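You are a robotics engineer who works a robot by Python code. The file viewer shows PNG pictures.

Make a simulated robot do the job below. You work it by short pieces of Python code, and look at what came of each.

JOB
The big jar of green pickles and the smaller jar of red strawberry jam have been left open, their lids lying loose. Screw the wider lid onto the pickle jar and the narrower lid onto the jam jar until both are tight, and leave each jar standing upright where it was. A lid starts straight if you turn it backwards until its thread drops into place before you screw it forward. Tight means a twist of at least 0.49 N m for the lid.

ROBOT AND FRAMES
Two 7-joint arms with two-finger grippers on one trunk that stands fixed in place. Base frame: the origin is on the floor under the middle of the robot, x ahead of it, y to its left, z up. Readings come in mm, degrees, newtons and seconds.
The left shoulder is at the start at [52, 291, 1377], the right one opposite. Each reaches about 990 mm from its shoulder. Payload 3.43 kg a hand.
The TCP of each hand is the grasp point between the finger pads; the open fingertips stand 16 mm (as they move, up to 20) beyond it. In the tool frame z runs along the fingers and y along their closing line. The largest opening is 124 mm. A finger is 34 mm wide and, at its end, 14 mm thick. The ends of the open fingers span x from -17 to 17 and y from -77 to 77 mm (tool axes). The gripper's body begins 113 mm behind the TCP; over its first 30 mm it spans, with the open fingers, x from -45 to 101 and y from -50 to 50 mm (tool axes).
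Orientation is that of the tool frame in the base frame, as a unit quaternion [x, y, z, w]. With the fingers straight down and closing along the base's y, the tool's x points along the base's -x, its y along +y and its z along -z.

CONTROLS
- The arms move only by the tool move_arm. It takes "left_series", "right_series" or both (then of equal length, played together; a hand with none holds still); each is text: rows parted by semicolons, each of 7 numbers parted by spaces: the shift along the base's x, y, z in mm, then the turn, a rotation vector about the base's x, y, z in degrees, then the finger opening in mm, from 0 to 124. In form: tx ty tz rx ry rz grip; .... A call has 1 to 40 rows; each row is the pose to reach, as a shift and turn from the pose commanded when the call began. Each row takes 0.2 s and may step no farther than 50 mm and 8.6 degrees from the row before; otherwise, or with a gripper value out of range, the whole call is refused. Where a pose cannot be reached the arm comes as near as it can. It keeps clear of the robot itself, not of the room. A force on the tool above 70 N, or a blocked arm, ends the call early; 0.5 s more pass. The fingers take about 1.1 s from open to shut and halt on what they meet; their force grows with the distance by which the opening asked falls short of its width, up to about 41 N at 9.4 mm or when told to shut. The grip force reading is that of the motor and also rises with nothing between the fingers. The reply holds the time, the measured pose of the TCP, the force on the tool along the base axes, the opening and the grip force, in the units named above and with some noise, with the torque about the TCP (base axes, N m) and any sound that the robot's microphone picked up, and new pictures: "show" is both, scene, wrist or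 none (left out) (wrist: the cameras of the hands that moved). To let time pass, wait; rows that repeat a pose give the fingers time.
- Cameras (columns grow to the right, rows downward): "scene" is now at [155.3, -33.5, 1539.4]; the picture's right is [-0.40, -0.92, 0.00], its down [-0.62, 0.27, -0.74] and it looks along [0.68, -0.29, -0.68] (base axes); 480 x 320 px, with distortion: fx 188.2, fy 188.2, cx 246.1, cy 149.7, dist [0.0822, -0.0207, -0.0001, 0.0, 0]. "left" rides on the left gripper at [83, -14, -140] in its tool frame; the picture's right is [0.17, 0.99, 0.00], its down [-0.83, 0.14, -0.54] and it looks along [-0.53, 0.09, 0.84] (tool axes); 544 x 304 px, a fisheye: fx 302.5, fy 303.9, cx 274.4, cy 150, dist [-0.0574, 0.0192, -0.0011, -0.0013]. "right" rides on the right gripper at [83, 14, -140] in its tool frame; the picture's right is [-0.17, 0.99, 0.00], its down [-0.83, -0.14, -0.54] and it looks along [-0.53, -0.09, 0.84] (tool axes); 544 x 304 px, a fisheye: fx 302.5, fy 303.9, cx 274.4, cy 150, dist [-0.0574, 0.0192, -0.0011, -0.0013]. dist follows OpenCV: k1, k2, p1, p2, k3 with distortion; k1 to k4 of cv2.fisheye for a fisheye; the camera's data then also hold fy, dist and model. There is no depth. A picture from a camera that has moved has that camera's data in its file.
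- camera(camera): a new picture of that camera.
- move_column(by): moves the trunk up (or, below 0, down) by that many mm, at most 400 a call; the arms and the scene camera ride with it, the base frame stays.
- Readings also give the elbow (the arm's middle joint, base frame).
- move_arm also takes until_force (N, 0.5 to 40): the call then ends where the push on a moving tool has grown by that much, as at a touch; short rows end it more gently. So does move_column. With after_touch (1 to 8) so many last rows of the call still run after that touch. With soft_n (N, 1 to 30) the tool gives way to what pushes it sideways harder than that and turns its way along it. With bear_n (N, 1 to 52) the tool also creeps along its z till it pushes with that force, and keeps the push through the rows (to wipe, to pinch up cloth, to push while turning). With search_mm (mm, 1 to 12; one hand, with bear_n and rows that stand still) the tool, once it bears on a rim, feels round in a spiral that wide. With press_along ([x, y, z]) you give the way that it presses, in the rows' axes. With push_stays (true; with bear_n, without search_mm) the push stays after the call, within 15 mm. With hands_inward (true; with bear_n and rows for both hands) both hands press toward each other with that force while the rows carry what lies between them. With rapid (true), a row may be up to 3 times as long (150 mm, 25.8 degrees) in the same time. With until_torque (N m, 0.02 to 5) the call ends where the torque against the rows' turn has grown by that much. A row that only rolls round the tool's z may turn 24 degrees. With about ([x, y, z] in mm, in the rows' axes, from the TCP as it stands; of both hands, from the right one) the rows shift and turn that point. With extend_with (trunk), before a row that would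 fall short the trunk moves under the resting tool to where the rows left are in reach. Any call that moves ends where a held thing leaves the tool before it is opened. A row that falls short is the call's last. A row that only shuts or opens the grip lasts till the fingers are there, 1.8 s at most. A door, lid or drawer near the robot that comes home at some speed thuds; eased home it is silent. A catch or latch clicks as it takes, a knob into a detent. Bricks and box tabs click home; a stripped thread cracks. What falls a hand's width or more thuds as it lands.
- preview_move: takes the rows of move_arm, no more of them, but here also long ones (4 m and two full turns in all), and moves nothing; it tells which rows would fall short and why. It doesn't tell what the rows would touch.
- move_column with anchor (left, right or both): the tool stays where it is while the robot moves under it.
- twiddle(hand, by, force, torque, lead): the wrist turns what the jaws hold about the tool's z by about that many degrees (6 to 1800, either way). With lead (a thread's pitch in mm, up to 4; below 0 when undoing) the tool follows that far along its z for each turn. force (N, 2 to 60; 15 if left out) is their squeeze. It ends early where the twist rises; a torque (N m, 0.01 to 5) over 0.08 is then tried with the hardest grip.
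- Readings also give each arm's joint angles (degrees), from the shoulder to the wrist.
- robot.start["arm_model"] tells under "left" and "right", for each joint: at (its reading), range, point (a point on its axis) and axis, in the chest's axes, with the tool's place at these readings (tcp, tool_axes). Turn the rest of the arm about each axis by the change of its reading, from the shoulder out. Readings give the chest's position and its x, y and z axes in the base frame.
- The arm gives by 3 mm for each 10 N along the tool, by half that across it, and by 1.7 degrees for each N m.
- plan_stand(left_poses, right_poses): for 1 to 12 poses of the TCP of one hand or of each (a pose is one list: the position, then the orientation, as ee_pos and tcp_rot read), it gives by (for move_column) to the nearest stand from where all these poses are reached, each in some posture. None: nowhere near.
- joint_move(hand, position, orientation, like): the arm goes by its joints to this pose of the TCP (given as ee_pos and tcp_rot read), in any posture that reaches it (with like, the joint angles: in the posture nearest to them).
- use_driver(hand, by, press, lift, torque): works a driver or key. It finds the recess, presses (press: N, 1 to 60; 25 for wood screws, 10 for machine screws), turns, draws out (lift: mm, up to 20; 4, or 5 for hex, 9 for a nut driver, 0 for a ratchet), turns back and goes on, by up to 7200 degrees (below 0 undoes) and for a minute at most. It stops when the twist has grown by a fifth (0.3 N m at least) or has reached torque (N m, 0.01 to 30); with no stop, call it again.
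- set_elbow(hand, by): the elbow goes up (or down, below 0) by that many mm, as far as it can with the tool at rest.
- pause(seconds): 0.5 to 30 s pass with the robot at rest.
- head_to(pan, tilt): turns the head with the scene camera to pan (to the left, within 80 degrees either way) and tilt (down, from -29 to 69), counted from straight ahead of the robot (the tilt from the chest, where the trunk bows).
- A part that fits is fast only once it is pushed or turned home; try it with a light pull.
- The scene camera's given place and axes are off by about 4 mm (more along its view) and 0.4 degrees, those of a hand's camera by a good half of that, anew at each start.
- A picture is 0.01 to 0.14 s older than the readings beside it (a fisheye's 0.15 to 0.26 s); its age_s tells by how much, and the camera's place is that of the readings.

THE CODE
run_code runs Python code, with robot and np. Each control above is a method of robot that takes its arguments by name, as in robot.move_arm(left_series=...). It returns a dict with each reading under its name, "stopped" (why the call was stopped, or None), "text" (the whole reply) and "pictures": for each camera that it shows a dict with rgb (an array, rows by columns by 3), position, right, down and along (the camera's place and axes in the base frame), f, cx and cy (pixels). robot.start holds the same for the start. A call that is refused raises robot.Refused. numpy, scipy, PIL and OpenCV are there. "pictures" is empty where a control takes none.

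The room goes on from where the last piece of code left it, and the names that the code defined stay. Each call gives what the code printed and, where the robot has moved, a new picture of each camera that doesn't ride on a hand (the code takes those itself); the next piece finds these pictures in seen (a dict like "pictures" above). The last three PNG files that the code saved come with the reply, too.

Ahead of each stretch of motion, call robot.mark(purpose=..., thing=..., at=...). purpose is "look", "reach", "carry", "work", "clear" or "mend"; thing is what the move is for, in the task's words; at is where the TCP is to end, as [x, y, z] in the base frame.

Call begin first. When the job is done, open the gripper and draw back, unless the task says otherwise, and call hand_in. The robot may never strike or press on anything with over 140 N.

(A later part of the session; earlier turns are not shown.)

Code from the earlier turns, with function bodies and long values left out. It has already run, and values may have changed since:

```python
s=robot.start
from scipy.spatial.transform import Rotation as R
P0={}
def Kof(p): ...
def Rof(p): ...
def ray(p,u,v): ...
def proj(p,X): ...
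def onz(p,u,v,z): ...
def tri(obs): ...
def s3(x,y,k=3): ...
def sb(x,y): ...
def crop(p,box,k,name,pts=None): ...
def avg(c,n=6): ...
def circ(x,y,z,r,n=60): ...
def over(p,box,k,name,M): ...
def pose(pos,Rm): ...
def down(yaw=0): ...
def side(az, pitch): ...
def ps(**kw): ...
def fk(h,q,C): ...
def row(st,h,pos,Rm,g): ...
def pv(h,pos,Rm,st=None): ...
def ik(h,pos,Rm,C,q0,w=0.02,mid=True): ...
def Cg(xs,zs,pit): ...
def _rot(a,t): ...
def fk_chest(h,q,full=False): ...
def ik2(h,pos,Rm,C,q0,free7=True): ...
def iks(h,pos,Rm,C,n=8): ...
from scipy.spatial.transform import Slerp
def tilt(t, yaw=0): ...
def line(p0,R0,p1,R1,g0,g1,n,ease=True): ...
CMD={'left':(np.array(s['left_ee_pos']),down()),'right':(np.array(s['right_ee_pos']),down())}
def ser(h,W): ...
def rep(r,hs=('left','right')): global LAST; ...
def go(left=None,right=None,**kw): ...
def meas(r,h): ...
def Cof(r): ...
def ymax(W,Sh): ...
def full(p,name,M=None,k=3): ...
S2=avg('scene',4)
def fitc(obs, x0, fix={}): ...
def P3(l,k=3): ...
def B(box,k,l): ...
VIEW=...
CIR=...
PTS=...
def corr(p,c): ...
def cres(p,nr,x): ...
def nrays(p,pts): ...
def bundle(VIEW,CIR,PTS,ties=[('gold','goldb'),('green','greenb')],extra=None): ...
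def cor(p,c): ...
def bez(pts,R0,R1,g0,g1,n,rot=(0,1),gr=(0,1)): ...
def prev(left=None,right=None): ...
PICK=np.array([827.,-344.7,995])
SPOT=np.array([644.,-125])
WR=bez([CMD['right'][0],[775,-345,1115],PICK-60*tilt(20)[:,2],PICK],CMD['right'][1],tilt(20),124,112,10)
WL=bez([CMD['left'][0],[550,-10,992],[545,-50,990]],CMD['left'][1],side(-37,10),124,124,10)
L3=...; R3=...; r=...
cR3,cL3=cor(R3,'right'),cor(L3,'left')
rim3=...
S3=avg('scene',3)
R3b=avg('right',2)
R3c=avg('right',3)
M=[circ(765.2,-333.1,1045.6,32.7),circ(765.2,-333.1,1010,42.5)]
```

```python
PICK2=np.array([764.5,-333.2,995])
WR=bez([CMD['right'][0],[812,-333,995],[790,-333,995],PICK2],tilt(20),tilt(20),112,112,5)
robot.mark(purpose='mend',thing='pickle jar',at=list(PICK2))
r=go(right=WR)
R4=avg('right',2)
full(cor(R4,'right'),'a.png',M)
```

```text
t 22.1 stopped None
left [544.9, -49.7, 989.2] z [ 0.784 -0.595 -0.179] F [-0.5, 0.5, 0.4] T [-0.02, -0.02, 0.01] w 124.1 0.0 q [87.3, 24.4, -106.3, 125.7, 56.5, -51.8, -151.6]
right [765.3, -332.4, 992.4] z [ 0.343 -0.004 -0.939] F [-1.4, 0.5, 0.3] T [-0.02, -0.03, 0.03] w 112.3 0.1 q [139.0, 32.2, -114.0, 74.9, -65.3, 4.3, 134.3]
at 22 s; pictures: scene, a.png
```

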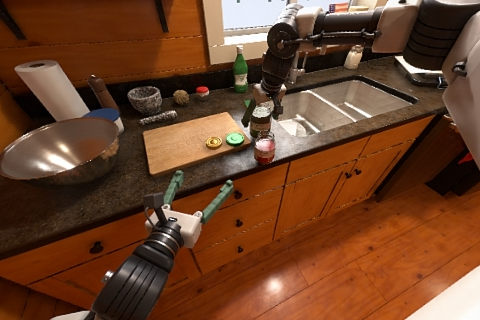

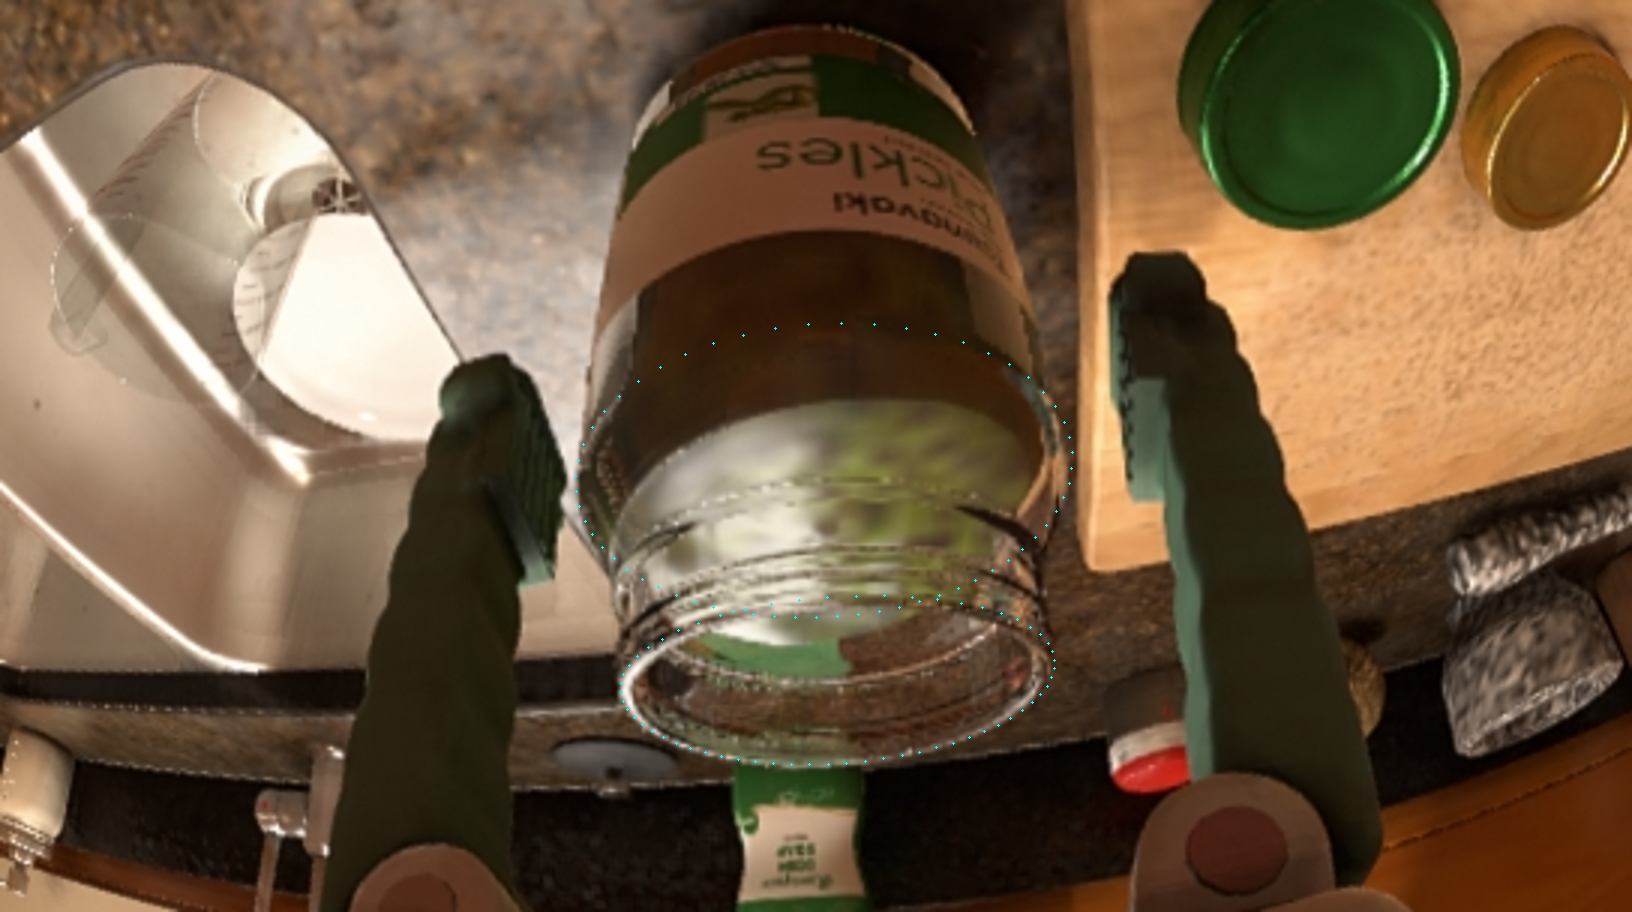

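```python
robot.mark(purpose='reach',thing='pickle jar',at=list(PICK2))
r=go(right=[(PICK2,tilt(20),0)])
ZG=r['right_ee_pos'][2]
if 75<r['right_gripper_width']<92:
    Rset=tilt(20,15); top=np.array([*SPOT,995+10])
    WR=bez([PICK2,PICK2+[0,0,75],[768,-300,1060],[750,-190,1060],[650,-125,1070],[644,-125,1060],top],tilt(20),Rset,0,0,15,rot=(.2,.8))
    for w in WR: print(w[0].round(), round(np.linalg.norm(w[0][:2]-[630,-283])))
    ok=prev(right=WR)
```

```text
t 23.2 stopped None
left [544.8, -50.0, 989.2] z [ 0.783 -0.596 -0.179] F [0.4, -1.3, -0.4] T [-0.04, 0.01, 0.03] w 124.1 0.1 q [87.3, 24.4, -106.3, 125.7, 56.5, -51.8, -151.7]
right [764.5, -334.4, 992.9] z [ 0.343 -0.003 -0.939] F [-0.9, -1.8, -0.2] T [-0.09, -0.05, 0.01] w 84.7 40.3 q [139.0, 32.3, -114.0, 74.8, -65.3, 4.3, 134.2]
[ 765. -333. 1004.] 143
[ 765. -331. 1019.] 143
[ 764. -323. 1036.] 140
[ 761. -306. 1049.] 133
[ 755. -282. 1056.] 125
[ 746. -257. 1059.] 119
[ 733. -231. 1061.] 116
[ 719. -206. 1061.] 118
[ 703. -183. 1061.] 124
[ 686. -162. 1059.] 133
[ 668. -144. 1055.] 144
[ 653. -131. 1045.] 154
[ 646. -126. 1029.] 158
[ 644. -125. 1014.] 159
[ 644. -125. 1005.] 159
every row is in reach
at 23 s; pictures: scene
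```

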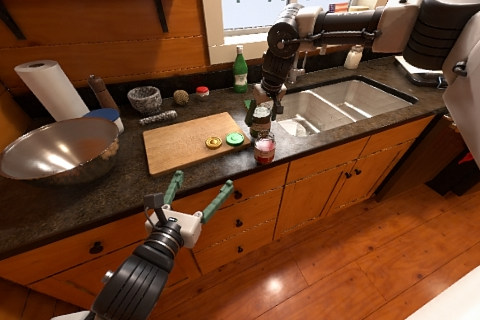

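```python
robot.mark(purpose='carry',thing='pickle jar',at=[644,-125,995])
r=go(right=WR)
R5=avg('right',2);L5=avg('left',2)
M=[circ(*SPOT,1045.6+8,32.7),circ(*SPOT,930,42.5)]
full(cor(R5,'right'),'a.png',M);full(cor(L5,'left'),'b.png',M)
```

```text
t 26.9 stopped None
left [544.3, -49.4, 990.4] z [ 0.784 -0.595 -0.179] F [0.4, -0.1, -0.7] T [0.01, 0.0, -0.02] w 124.1 0.1 q [87.2, 24.4, -106.4, 125.6, 56.5, -51.7, -151.6]
right [646.4, -125.5, 1003.5] z [ 0.329  0.082 -0.941] F [-0.4, 0.4, -10.0] T [-0.01, 0.01, 0.02] w 84.7 39.8 q [141.0, 21.7, -106.6, 100.3, -69.3, -1.4, 154.1]
at 27 s; pictures: scene, a.png, b.png
```

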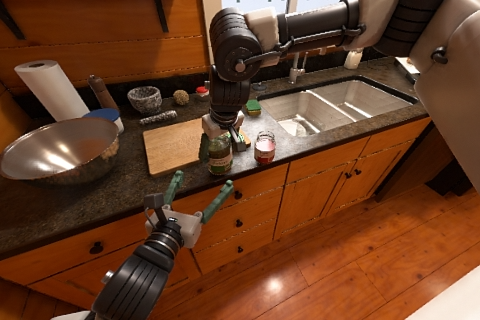

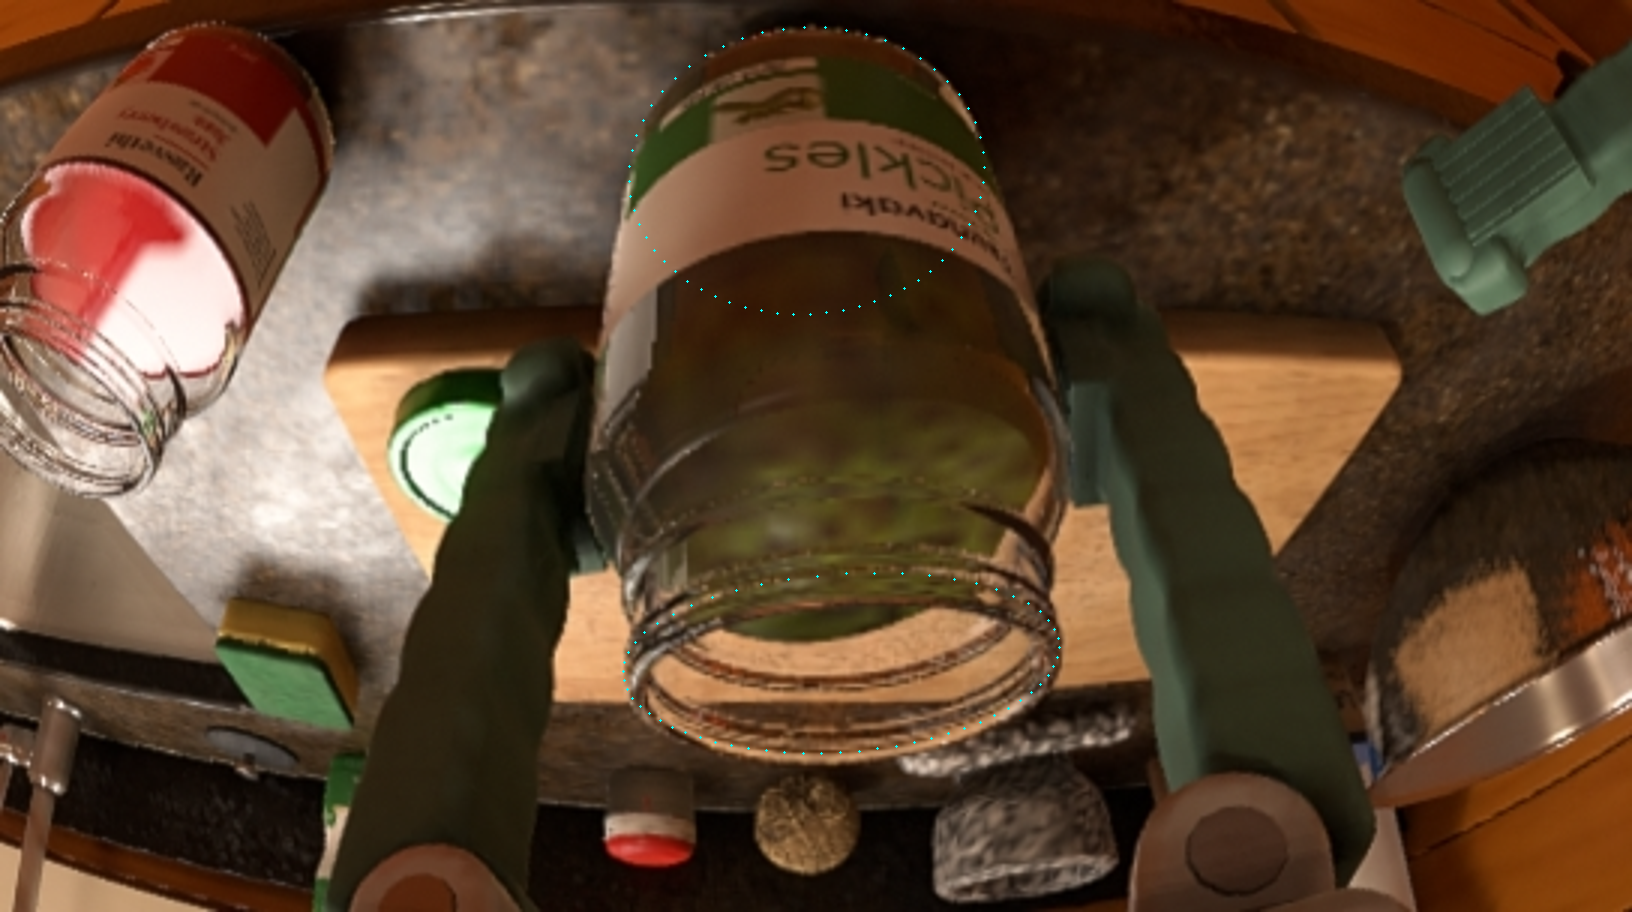

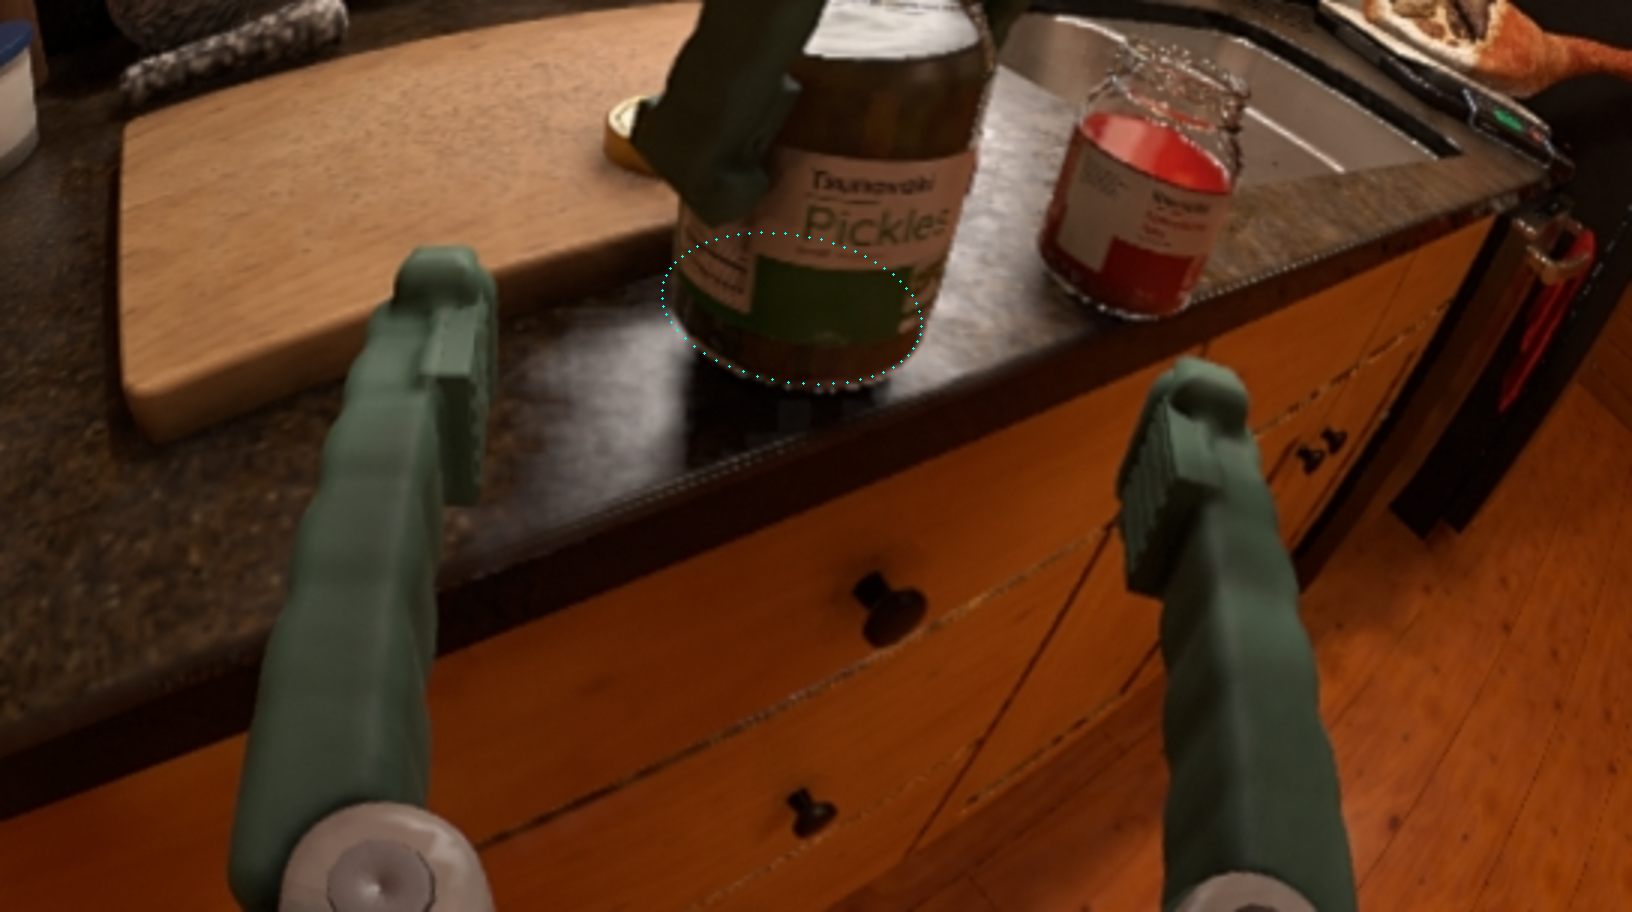

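```python
p0,R0=CMD['right']
WR=[(p0+[0,0,-d],R0,0) for d in (4,7,9,11,13,15,17)]
r=go(right=WR,until_force=8)
```

```text
t 28.8 stopped stopped in row 7 (right hand): the force on the tool changed by as much as was asked; the commanded pose now lies on the row's line, as far along as the tool got
left [544.1, -49.4, 990.4] z [ 0.784 -0.595 -0.179] F [-0.7, -0.5, 0.5] T [-0.02, 0.03, 0.0] w 124.1 0.1 q [87.4, 24.3, -106.2, 125.9, 56.5, -52.0, -151.8]
right [644.5, -125.1, 993.2] z [ 0.331  0.084 -0.94 ] F [-0.3, -0.5, -7.2] T [-0.01, 0.03, 0.02] w 84.7 40.0 q [140.7, 21.8, -107.2, 101.1, -68.4, -2.3, 154.7]
at 29 s; pictures: scene
```

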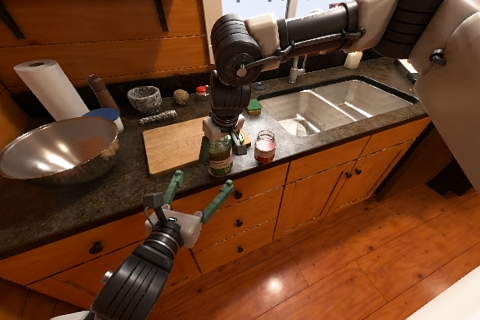

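```python
p0,R0=CMD['right']
JAR=np.array([644.5,-125.2]); GREEN=np.array([737.6,-212.9])
pre=np.array([*GREEN,990.])
WR=bez([p0,p0+[5,2,60],[715,-110,1095],[745,-200,1100],[*GREEN,1050],pre],R0,down(45),108,90,14,rot=(.25,.85),gr=(.5,.9))
HL=np.array([*JAR,968.]); RL=side(-37,10)
pl=CMD['left'][0]
WL=[(pl,RL,124)]*6+bez([pl,HL-70*RL[:,2],HL],RL,RL,124,108,8)
for w,l in zip(WR,WL):
    f=[w[0]+w[1]@[x,s_*w[2]/2,19] for s_ in(-1,1) for x in(-17,17)]
    print(w[0].round(),[ (round(np.linalg.norm(q[:2]-JAR)),round(q[2])) for q in f],l[0].round())
ok=prev(WL,WR)
```

```text
[ 646. -125. 1001.] [(59, 989), (55, 977), (59, 989), (55, 977)] [545. -50. 990.]
[ 649. -124. 1013.] [(60, 1001), (54, 989), (60, 1001), (54, 989)] [545. -50. 990.]
[ 655. -124. 1027.] [(65, 1015), (56, 1004), (62, 1015), (52, 1004)] [545. -50. 990.]
[ 666. -125. 1043.] [(74, 1031), (61, 1020), (64, 1031), (49, 1019)] [545. -50. 990.]
[ 680. -130. 1058.] [(89, 1046), (74, 1036), (66, 1044), (43, 1034)] [545. -50. 990.]
[ 696. -140. 1070.] [(109, 1057), (93, 1049), (66, 1055), (36, 1047)] [545. -50. 990.]
[ 713. -156. 1076.] [(131, 1063), (118, 1055), (68, 1060), (35, 1053)] [552. -55. 989.]
[ 726. -175. 1074.] [(152, 1059), (141, 1053), (72, 1056), (45, 1051)] [563. -64. 986.]
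[ 734. -192. 1062.] [(166, 1046), (159, 1042), (77, 1043), (59, 1040)] [578. -75. 983.]
[ 737. -204. 1044.] [(174, 1027), (169, 1025), (81, 1025), (71, 1023)] [595. -88. 979.]
[ 738. -210. 1026.] [(176, 1008), (173, 1007), (83, 1007), (78, 1006)] [ 611. -100.  975.]
[ 738. -212. 1010.] [(175, 991), (174, 991), (84, 991), (82, 991)] [ 626. -111.  972.]
[ 738. -213.  998.] [(174, 979), (173, 979), (85, 979), (84, 979)] [ 638. -120.  969.]
[ 738. -213.  990.] [(174, 971), (173, 971), (85, 971), (84, 971)] [ 644. -125.  968.]
every row is in reach
at 29 s; pictures: scene
```

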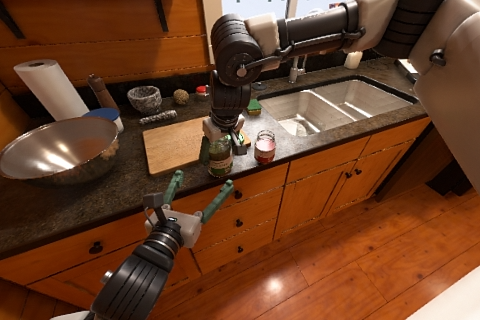

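```python
WR=bez([p0,p0+[0,0,75],p0+[10,10,115],[700,-125,1115],[745,-205,1110],[*GREEN,1050],pre],R0,down(45),108,90,15,rot=(.3,.85),gr=(.55,.9))
WL=[(pl,RL,124)]*7+bez([pl,HL-70*RL[:,2],HL],RL,RL,124,108,8)
def clear(W,c,rad=33,top=1046):
    m=1e9
    for w in W:
        for s_ in(-1,1):
            for x in(-17,0,17):
                q=w[0]+w[1]@[x,s_*w[2]/2,19]; m=min(m,np.hypot(max(np.linalg.norm(q[:2]-c)-rad,0),max(q[2]-top,0)))
    return m
print(clear(WR,JAR))
if clear(WR,JAR)>14 and prev(WL,WR):
    robot.mark(purpose='clear',thing='pickle jar',at=list(p0))
    r=go(right=[(p0,R0,108)])
    robot.mark(purpose='reach',thing='wider lid',at=[*GREEN,958])
    r=go(WL,WR); print(r['left_elbow'])
    R6=avg('right',3);L6=avg('left',3)
    M=[circ(*JAR,1045.6,32.7),circ(*JAR,1000,42.5),circ(*GREEN,948.6,34.8),circ(747.1,-133.2,949,29.5)]
    full(cor(R6,'right'),'a.png',M);full(cor(L6,'left'),'b.png',M)
```

```text
17.920278987613084
every row is in reach
t 30.1 stopped None
left [544.9, -50.4, 990.1] z [ 0.782 -0.597 -0.179] F [-0.5, 0.2, 0.4] T [-0.01, 0.0, -0.02] w 124.1 0.1 q [87.4, 24.4, -106.2, 125.9, 56.5, -52.0, -151.8]
right [644.7, -125.5, 991.3] z [ 0.329  0.084 -0.941] F [0.4, 0.3, -0.7] T [-0.03, -0.01, 0.01] w 107.9 0.1 q [140.5, 21.8, -107.2, 100.9, -68.3, -2.4, 154.5]
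t 34.1 stopped None
left [642.6, -125.9, 968.4] z [ 0.784 -0.595 -0.179] F [0.1, 0.2, -0.4] T [0.02, 0.02, 0.0] w 108.3 0.0 q [92.6, 15.8, -99.7, 103.2, 30.8, -47.2, -124.6]
right [737.7, -213.3, 988.4] z [ 0.002  0.001 -1.   ] F [0.7, -0.4, 0.0] T [0.02, 0.03, 0.02] w 90.5 0.0 q [140.5, 4.8, -131.3, 49.5, -71.3, 39.7, 89.0]
[416.3, 365.9, 1051.0]
at 34 s; pictures: scene, a.png, b.png
```

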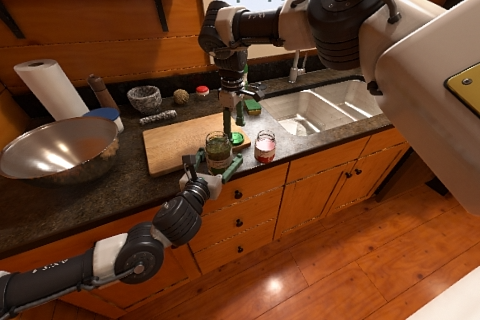

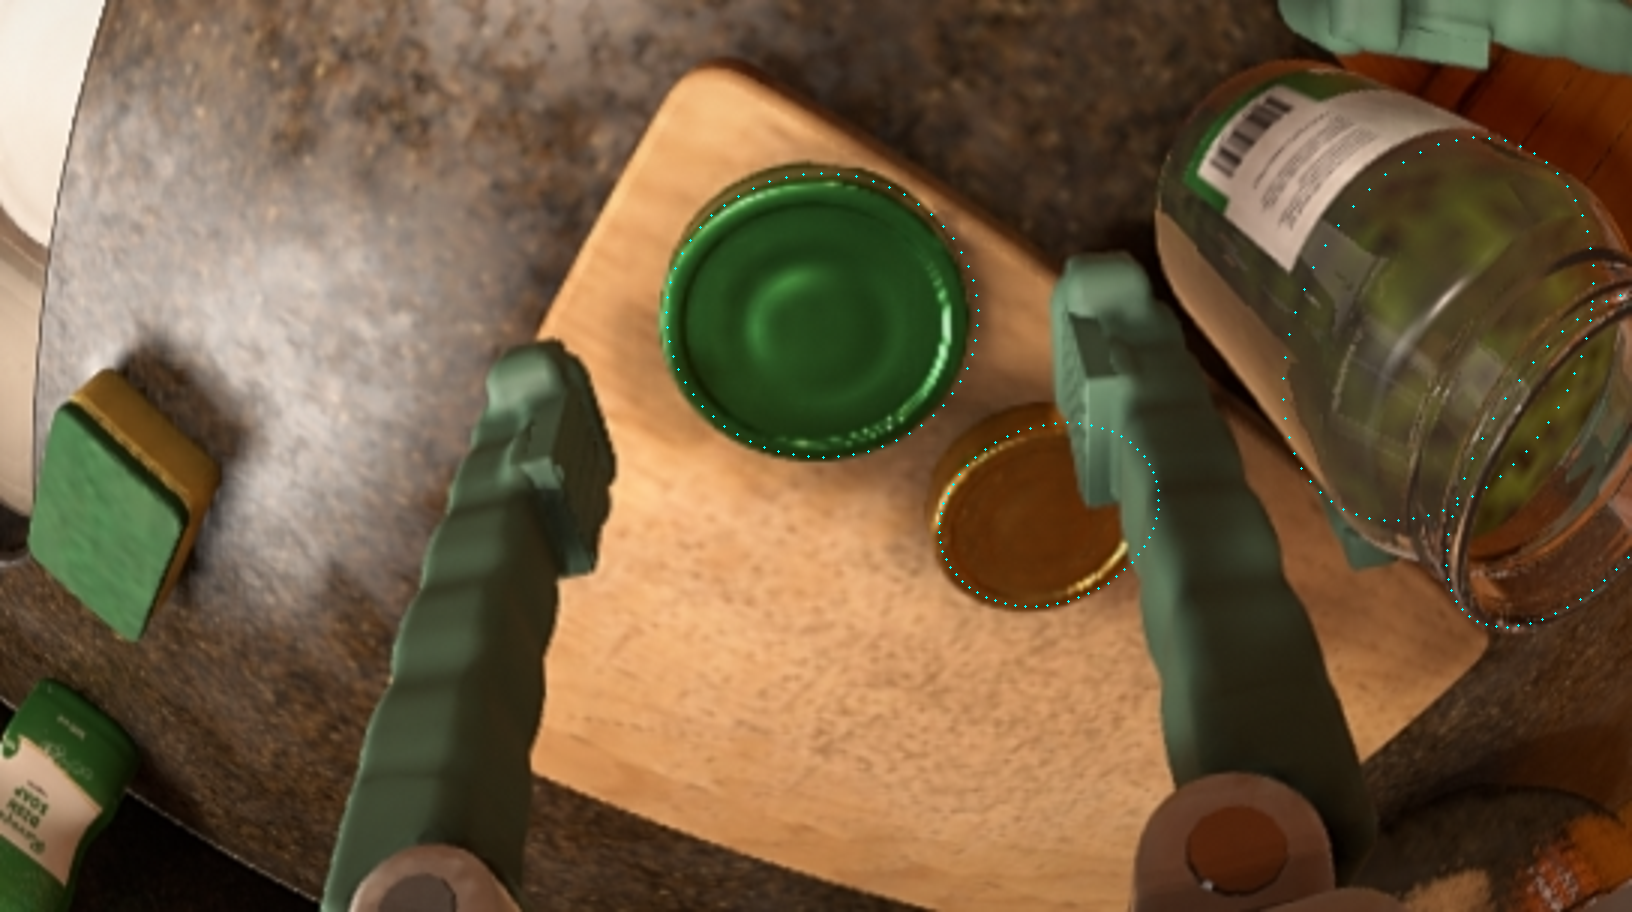

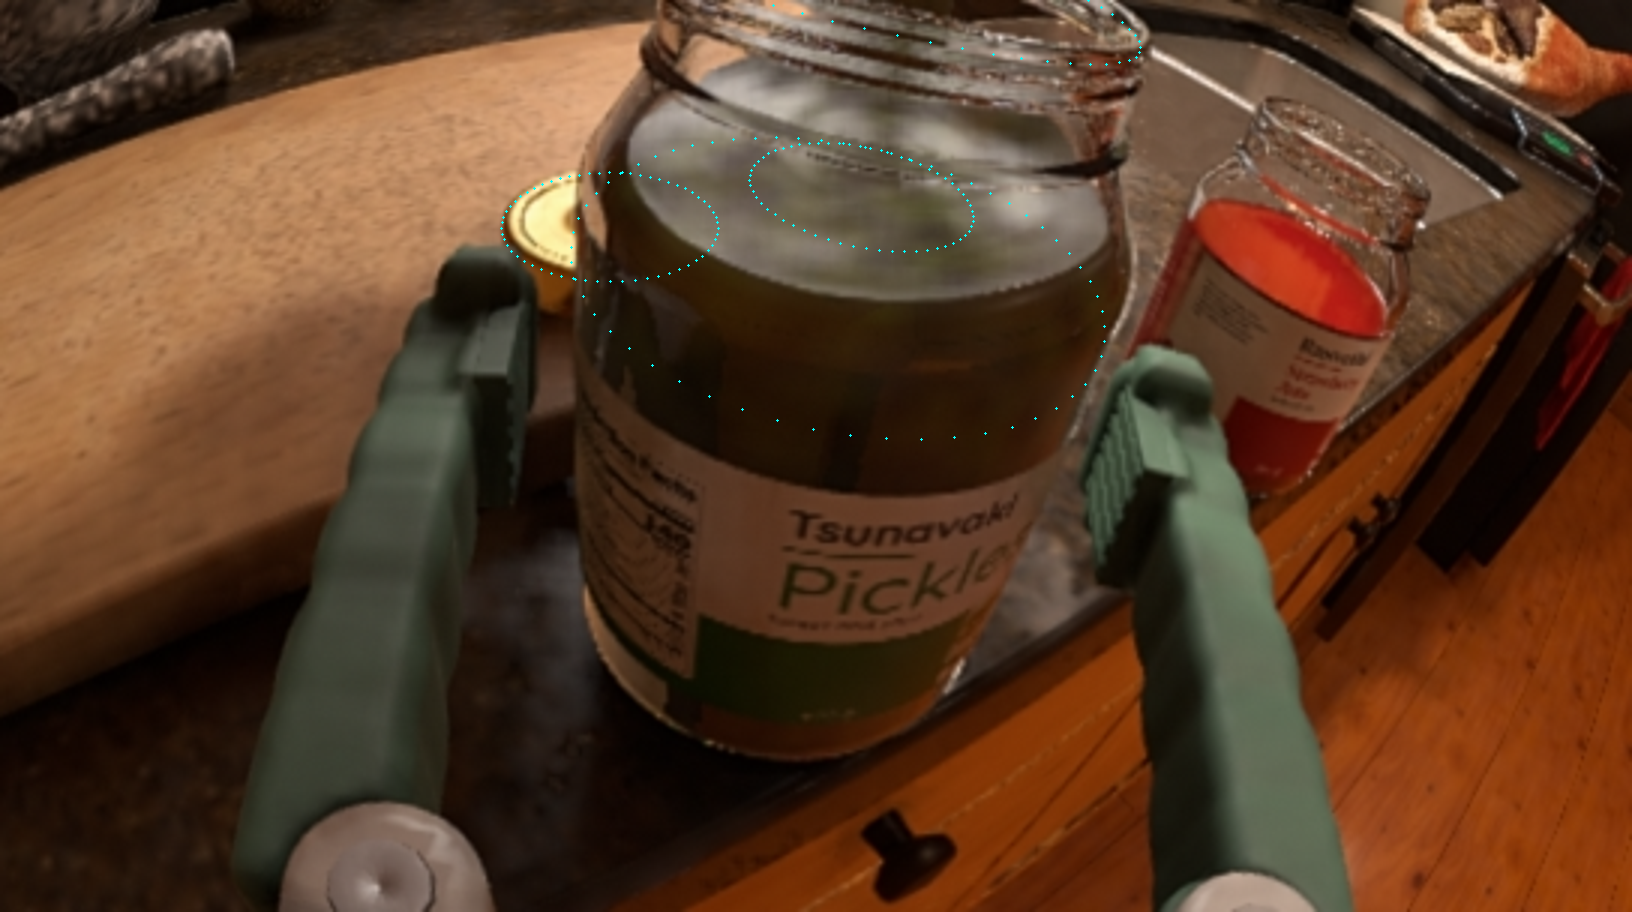

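```python
crop(R4,(195,180,365,265),8,'a.png');crop(R5,(195,180,365,265),8,'b.png');crop(R6,(205,40,395,215),6,'c.png')
```

```text
at 34 s; pictures: a.png, b.png, c.png
```

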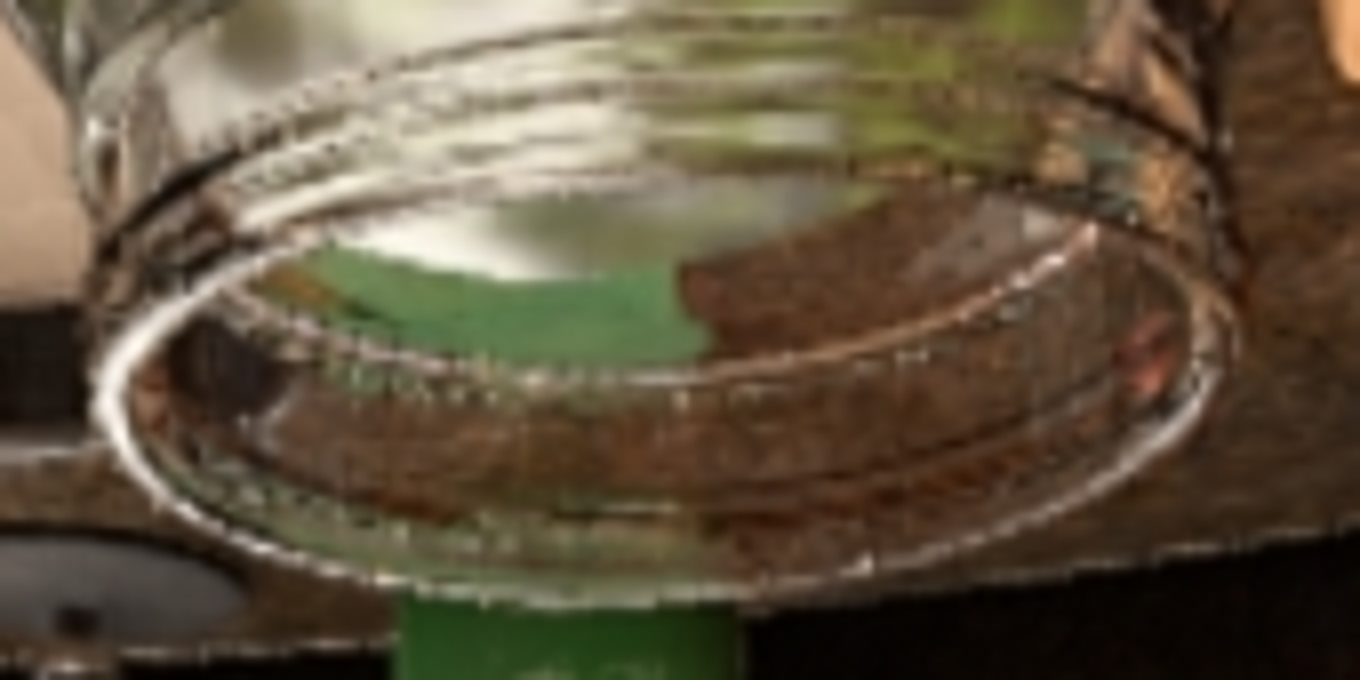

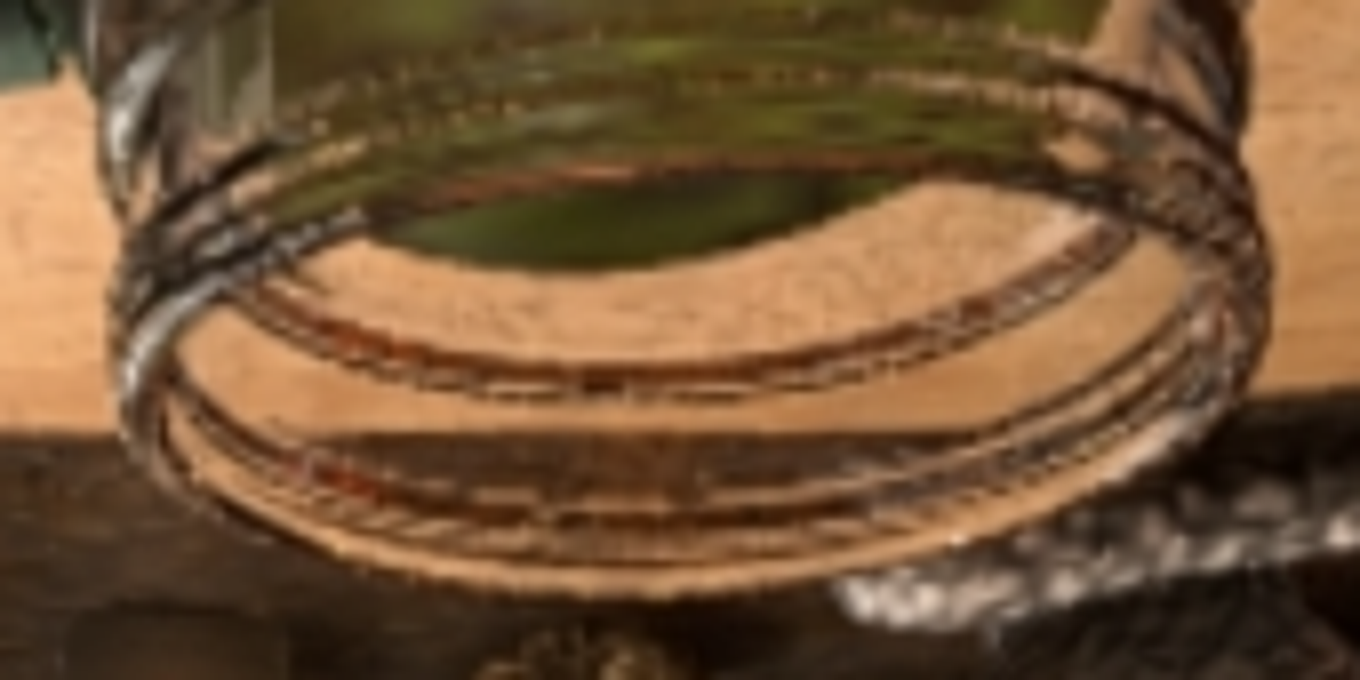

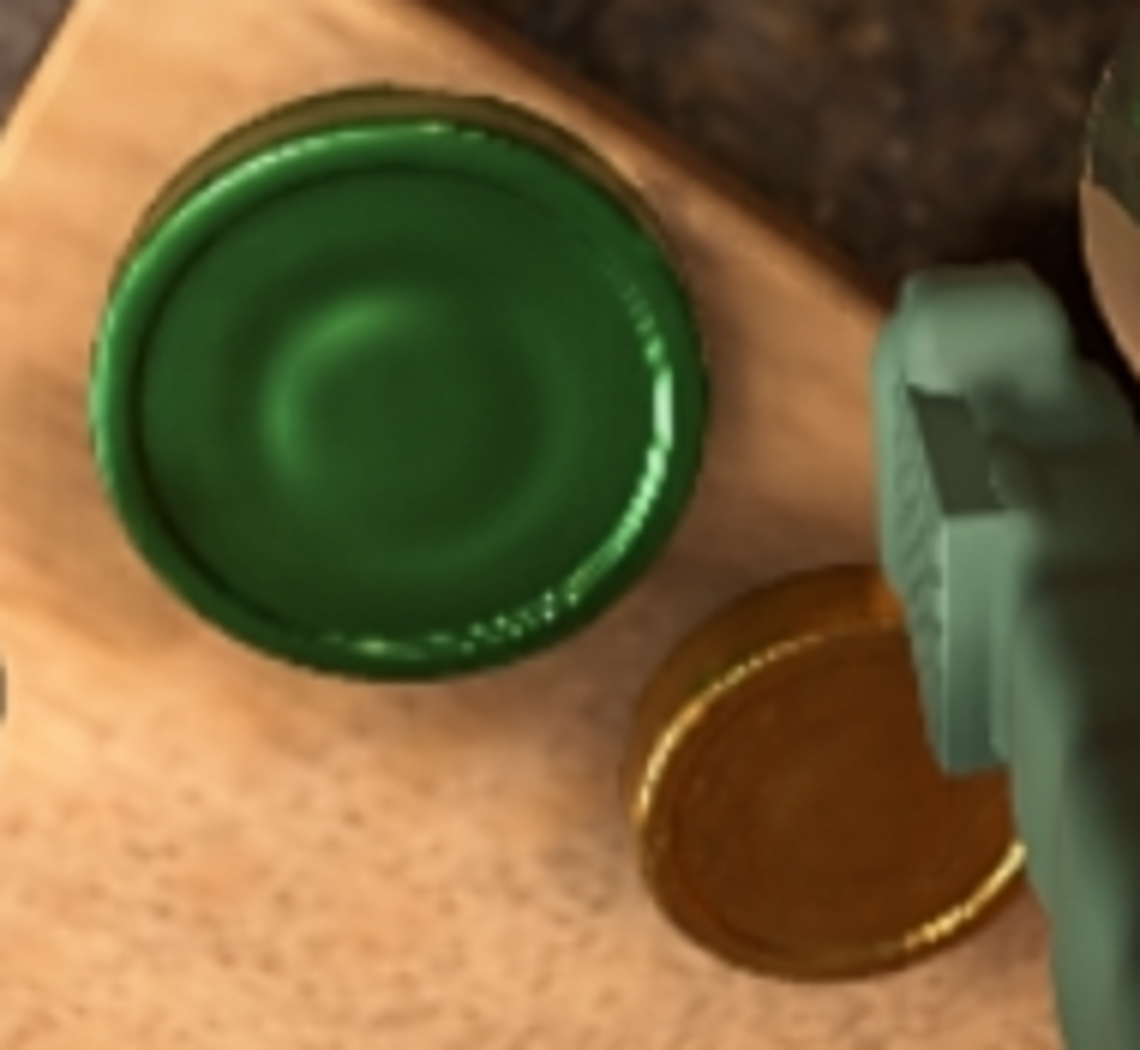

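```python
pp_=[robot.camera(camera='right')['pictures']['right'] for _ in range(5)]
print(np.array([p['position'] for p in pp_]),np.array([p['along'] for p in pp_]))
MT={'right':(np.array([83,14,-140.]),Rof(P0['right'])),'left':(np.array([83,-14,-140.]),Rof(P0['left']))}
MT['right']=(MT['right'][0],R.from_quat(s['right_tcp_rot']).as_matrix().T@MT['right'][1]);MT['left']=(MT['left'][0],R.from_quat(s['left_tcp_rot']).as_matrix().T@MT['left'][1])
def toolof(p,h):
    Rt=Rof(p)@np.linalg.inv(MT[h][1]); return p['position']-Rt@MT[h][0],Rt
print(toolof(R5,'right'),toolof(R6,'right')[0],toolof(R4,'right')[0],toolof(L6,'left')[0])
b8=(195,180); b6=(205,40)
VIEW.update({'R3':('right',R3),'R4':('right',R4),'R5':('right',R5),'R6':('right',R6),'L3':('left',L3),'L6':('left',L6)})
CIR['prim2']=([765,-333,1045.6,32.5],[('R3',rim3),('R4',B(b8,8,[(92,405),(150,495),(260,560),(400,595),(580,610),(760,603),(930,570),(1080,505),(1190,430),(1240,335)]))])
CIR['prim3']=([646,-125,1056,32.5],[('R5',B(b8,8,[(118,400),(160,485),(270,548),(420,587),(620,603),(800,592),(980,552),(1120,490),(1225,415),(1270,320)]))])
CIR['green'][1].append(('R6',B(b6,6,[(91,400),(115,490),(180,585),(280,655),(400,682),(520,662),(620,595),(685,495),(708,400)])))
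CIR['greenb'][1].append(('R6',B(b6,6,[(150,205),(240,125),(380,86),(520,108),(620,175)])))
CIR['gold'][1].append(('R6',B(b6,6,[(633,830),(670,912),(740,963),(830,982),(920,960),(1000,905)])))
CIR['goldb'][1].append(('R6',B(b6,6,[(640,700),(700,625),(780,580),(860,563)])))
CIR['green'][1].append(('R4',P3([(1205,175),(1250,217),(1310,229),(1385,200),(1440,145),(1461,80)])))
CIR['greenb'][1].append(('R4',P3([(1178,95),(1190,40),(1210,5)])))
CIR['gold'][1].append(('R4',P3([(1485,205),(1530,230),(1580,213),(1622,165)])))
CIR['goldb'][1].append(('R4',P3([(1463,140),(1480,80),(1520,42),(1565,27)])))
CIR['jrim'][1].append(('L6',P3([(1255,107),(1275,97),(1330,112),(1395,152),(1428,195)])))
CIR['jrim'][1].append(('R5',P3([(20,463),(60,487),(105,496),(145,480),(162,440)])))
PTS['sponge_far_l'].append(('R3',s3(846,617)));PTS['sponge_far_l'].append(('R6',s3(135,640)));PTS['sponge_far_l'].append(('R5',s3(349,730)))
PTS['knob'].append(('L3',s3(897,620)));PTS['knob'].append(('L6',s3(920,870)))
PTS['redcap'].append(('R5',s3(650,851)))
t5,Rt5=toolof(R5,'right')
def extra(cc,ci,pp):
    a=ci['prim3']; b=ci['prim2']; c=ci['prim']
    return [((np.r_[a[:2],t5[2]]-t5)@Rt5[:,1])/0.3,(a[3]-b[3])/.1,(b[3]-c[3])/.3,(b[2]-c[2])/.2,(a[2]-b[2]-10.6)/.7,(ci['gold'][2]-ci['green'][2])/1,(ci['goldb'][2]-ci['greenb'][2])/.2]
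cc,vc,ci,pp=bundle(VIEW,CIR,PTS,extra=extra)
for d in(cc,ci):
    for k,v in d.items(): print(k,v.round(2))
print({k:v.round(2).tolist() for k,v in vc.items()})
```

```text
[[ 669.8 -261.3 1129.1]
 [ 669.8 -261.3 1129.1]
 [ 669.8 -261.3 1129.1]
 [ 669.8 -261.3 1129.1]
 [ 669.8 -261.3 1129.1]] [[ 0.44    0.3131 -0.8416]
 [ 0.44    0.3131 -0.8416]
 [ 0.44    0.3131 -0.8416]
 [ 0.44    0.3131 -0.8416]
 [ 0.44    0.3131 -0.8416]]
(array([ 645.92477679, -125.37146079, 1001.66960133]), array([[-0.90985926, -0.25478248,  0.32742502],
       [-0.24121198,  0.96698814,  0.08175557],
       [-0.33743652, -0.00459277, -0.94144235]])) [ 738.4826834  -212.46305345  989.16255056] [ 765.8521441  -333.15252022  991.79239447] [ 641.85168917 -124.17042189  967.59657937]
rms 0.7622935461864639 max 5.441933266705907
left [ 0.71  1.17  6.91 -0.21  0.02  0.11]
right [0.08 0.74 0.27 0.18 0.07 0.08]
scene [-0.75  0.27  0.37  0.06  0.06 -0.26]
prim [ 828.27 -345.46 1043.72   33.01]
gold [ 749.1  -134.18  946.75   29.62]
green [ 739.31 -213.77  946.07   34.76]
jrim [ 631.59 -283.03 1014.51   27.41]
goldb [ 749.11 -134.18  934.9    29.25]
greenb [ 739.33 -213.8   934.89   34.73]
prim2 [ 767.63 -333.88 1043.71   32.68]
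prim3 [ 648.46 -124.57 1053.8    32.67]
{'L0': [0.05, -0.01, 0.03, 0.02, 0.01, -0.01], 'L1': [0.57, 0.31, -0.28, -0.25, 0.15, 0.01], 'L2': [-0.21, -0.35, -0.02, 0.04, -0.04, -0.05], 'R0': [-0.04, 0.16, -0.16, -0.03, 0.0, 0.04], 'R1': [-0.35, 0.08, 0.06, 0.01, -0.05, 0.0], 'R2': [0.13, -0.16, 0.16, 0.0, 0.01, -0.02], 'S0': [-0.04, 0.03, 0.01, -0.01, -0.01, 0.0], 'S2': [0.02, -0.02, -0.01, 0.01, 0.01, -0.01], 'R3': [-0.12, 0.31, 0.29, 0.01, -0.01, 0.01], 'R4': [0.35, -0.38, -0.03, 0.02, 0.01, -0.0], 'R5': [-0.24, 0.38, -0.01, -0.02, 0.02, -0.01], 'R6': [0.28, -0.34, -0.32, 0.02, 0.02, -0.01], 'L3': [-0.3, -0.29, 0.07, 0.04, -0.04, 0.0], 'L6': [0.03, 0.47, 0.3, -0.02, -0.02, 0.06]}
at 34 s; pictures: none, as the robot has not moved
```

```python
robot.mark(purpose='reach',thing='wider lid',at=[739,-213.7,957])
G=np.array([738.7,-213.7]); Rg=down(45)
WR=[(np.array([*G,z]),Rg,g) for z,g in((984,86),(975,84),(968,84),(964,84))]
WL=[(HL+[0.8,0.5,0],RL,g) for g in (98,88,70,0)]
r=go(WL,WR)
WR=[(np.array([*G,z]),Rg,84) for z in(961,959,957,955,953,951)]
r=go(right=WR,until_force=3)
R7=avg('right',2); full(R7,'a.png')
```

```text
t 35.6 stopped None
left [645.6, -125.0, 968.2] z [ 0.784 -0.595 -0.179] F [-0.1, -1.6, -0.1] T [-0.23, -0.22, 0.0] w 81.7 38.9 q [92.2, 15.7, -99.9, 102.5, 30.9, -46.5, -124.4]
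right [738.8, -213.3, 964.1] z [ 0.002  0.001 -1.   ] F [0.3, 0.0, -0.1] T [-0.02, 0.01, 0.02] w 83.8 0.2 q [137.9, 5.2, -131.8, 49.9, -68.5, 38.2, 90.6]
t 37.2 stopped stopped in row 6 (right hand): the force on the tool changed by as much as was asked; the commanded pose now lies on the row's line, as far along as the tool got
left [645.5, -125.0, 968.2] z [ 0.784 -0.595 -0.176] F [-0.1, 0.7, 0.4] T [0.06, -0.11, 0.14] w 81.7 38.6 q [92.2, 15.7, -99.9, 102.4, 30.9, -46.5, -124.5]
right [738.6, -213.1, 954.7] z [ 0.002  0.001 -1.   ] F [-0.2, -0.2, 0.5] T [-0.01, 0.02, -0.03] w 83.8 0.0 q [137.0, 5.1, -131.6, 49.5, -68.1, 37.5, 90.7]
at 37 s; pictures: scene, a.png
```

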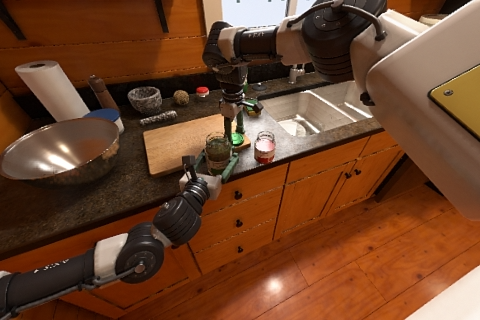

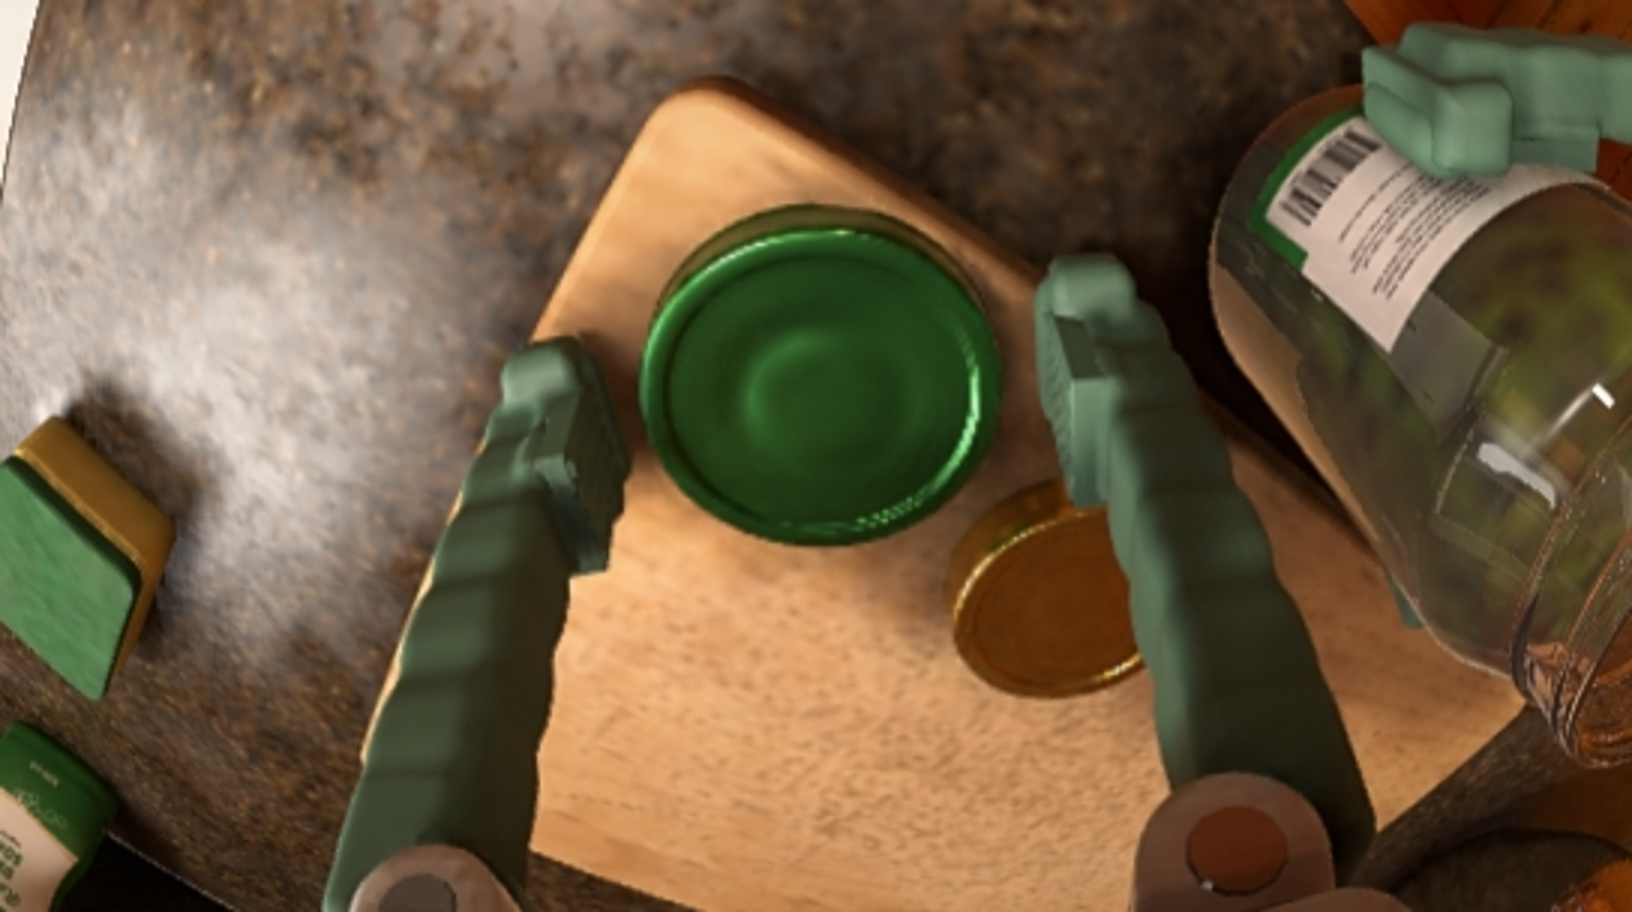

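```python
def silh(p,ctr,col='green',rmin=20,rmax=90,angs=None):
    # radial edge search from ctr (px)
    im=p['rgb'].astype(np.float32); 
    sc=(im[...,0]-im[...,1]) if col=='green' else im[...,2]*0+im.mean(2)
    from scipy.ndimage import map_coordinates,gaussian_filter1d
    out=[]
    for a in angs:
        rr=np.arange(rmin,rmax,.1); u=ctr[0]+rr*np.cos(np.radians(a)); v=ctr[1]+rr*np.sin(np.radians(a))
        f=map_coordinates(im[...,0],[v,u],order=1,mode='nearest'); g=gaussian_filter1d(f,6,order=1); i=np.argmax(g); out.append((u[i],v[i]))
    return out
cR7=cor(R7,'right')
far=silh(R7,s3(820,385),rmin=48,rmax=66,angs=np.arange(20,161,10)); near=silh(R7,s3(820,385),rmin=52,rmax=66,angs=np.arange(225,316,10))
t7,Rt7=toolof(R7,'right'); print(t7)
a,res=fitc([(cR7,far)],[739,-213,945,35],{'z':t7[2]-9.5}); print(a,res,(a[:3]-t7)@Rt7)
a,res=fitc([(cR7,far)],[739,-213,945,35],{'z':t7[2]-9.5,'r':34.8}); print(a,res,(a[:3]-t7)@Rt7)
b,res=fitc([(cR7,near)],[739,-213,935,35],{'z':t7[2]-19.5,'r':34.8}); print(b,res,(b[:3]-t7)@Rt7)
crop(R7,(160,55,380,200),6,'a.png',[(far+near,(255,0,255)),(proj(cR7,[t7+Rt7@[x,y,z] for x in(-17,0,17) for y in(-42,42) for z in(0,19.5)]),(0,255,255))])
```

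```text
[ 739.25142004 -213.46553884  955.07794883]
[ 744.9 -212.1  945.6   30.9] [-1.2 -2.1  2.5  1.6  0.9  0.2 -0.  -0.6 -0.6 -0.8 -0.7 -0.5 -0.   0.4
  0.9] [-4.93770509 -3.02942581  9.48955357]
[ 740.9 -215.3  945.6   34.8] [-3.7 -3.6  1.7  1.5  1.3  0.9  0.9  0.4  0.3 -0.1 -0.2 -0.6 -0.8 -1.2
 -1.8] [ 0.14972224 -2.43437649  9.48520502]
[ 739.2 -214.2  935.6   34.8] [ 0.1  0.1  0.   0.  -0.1 -0.3 -0.   0.   0.1  0.2] [ 0.56738676 -0.42291848 19.47925911]
at 37 s; pictures: a.png
```

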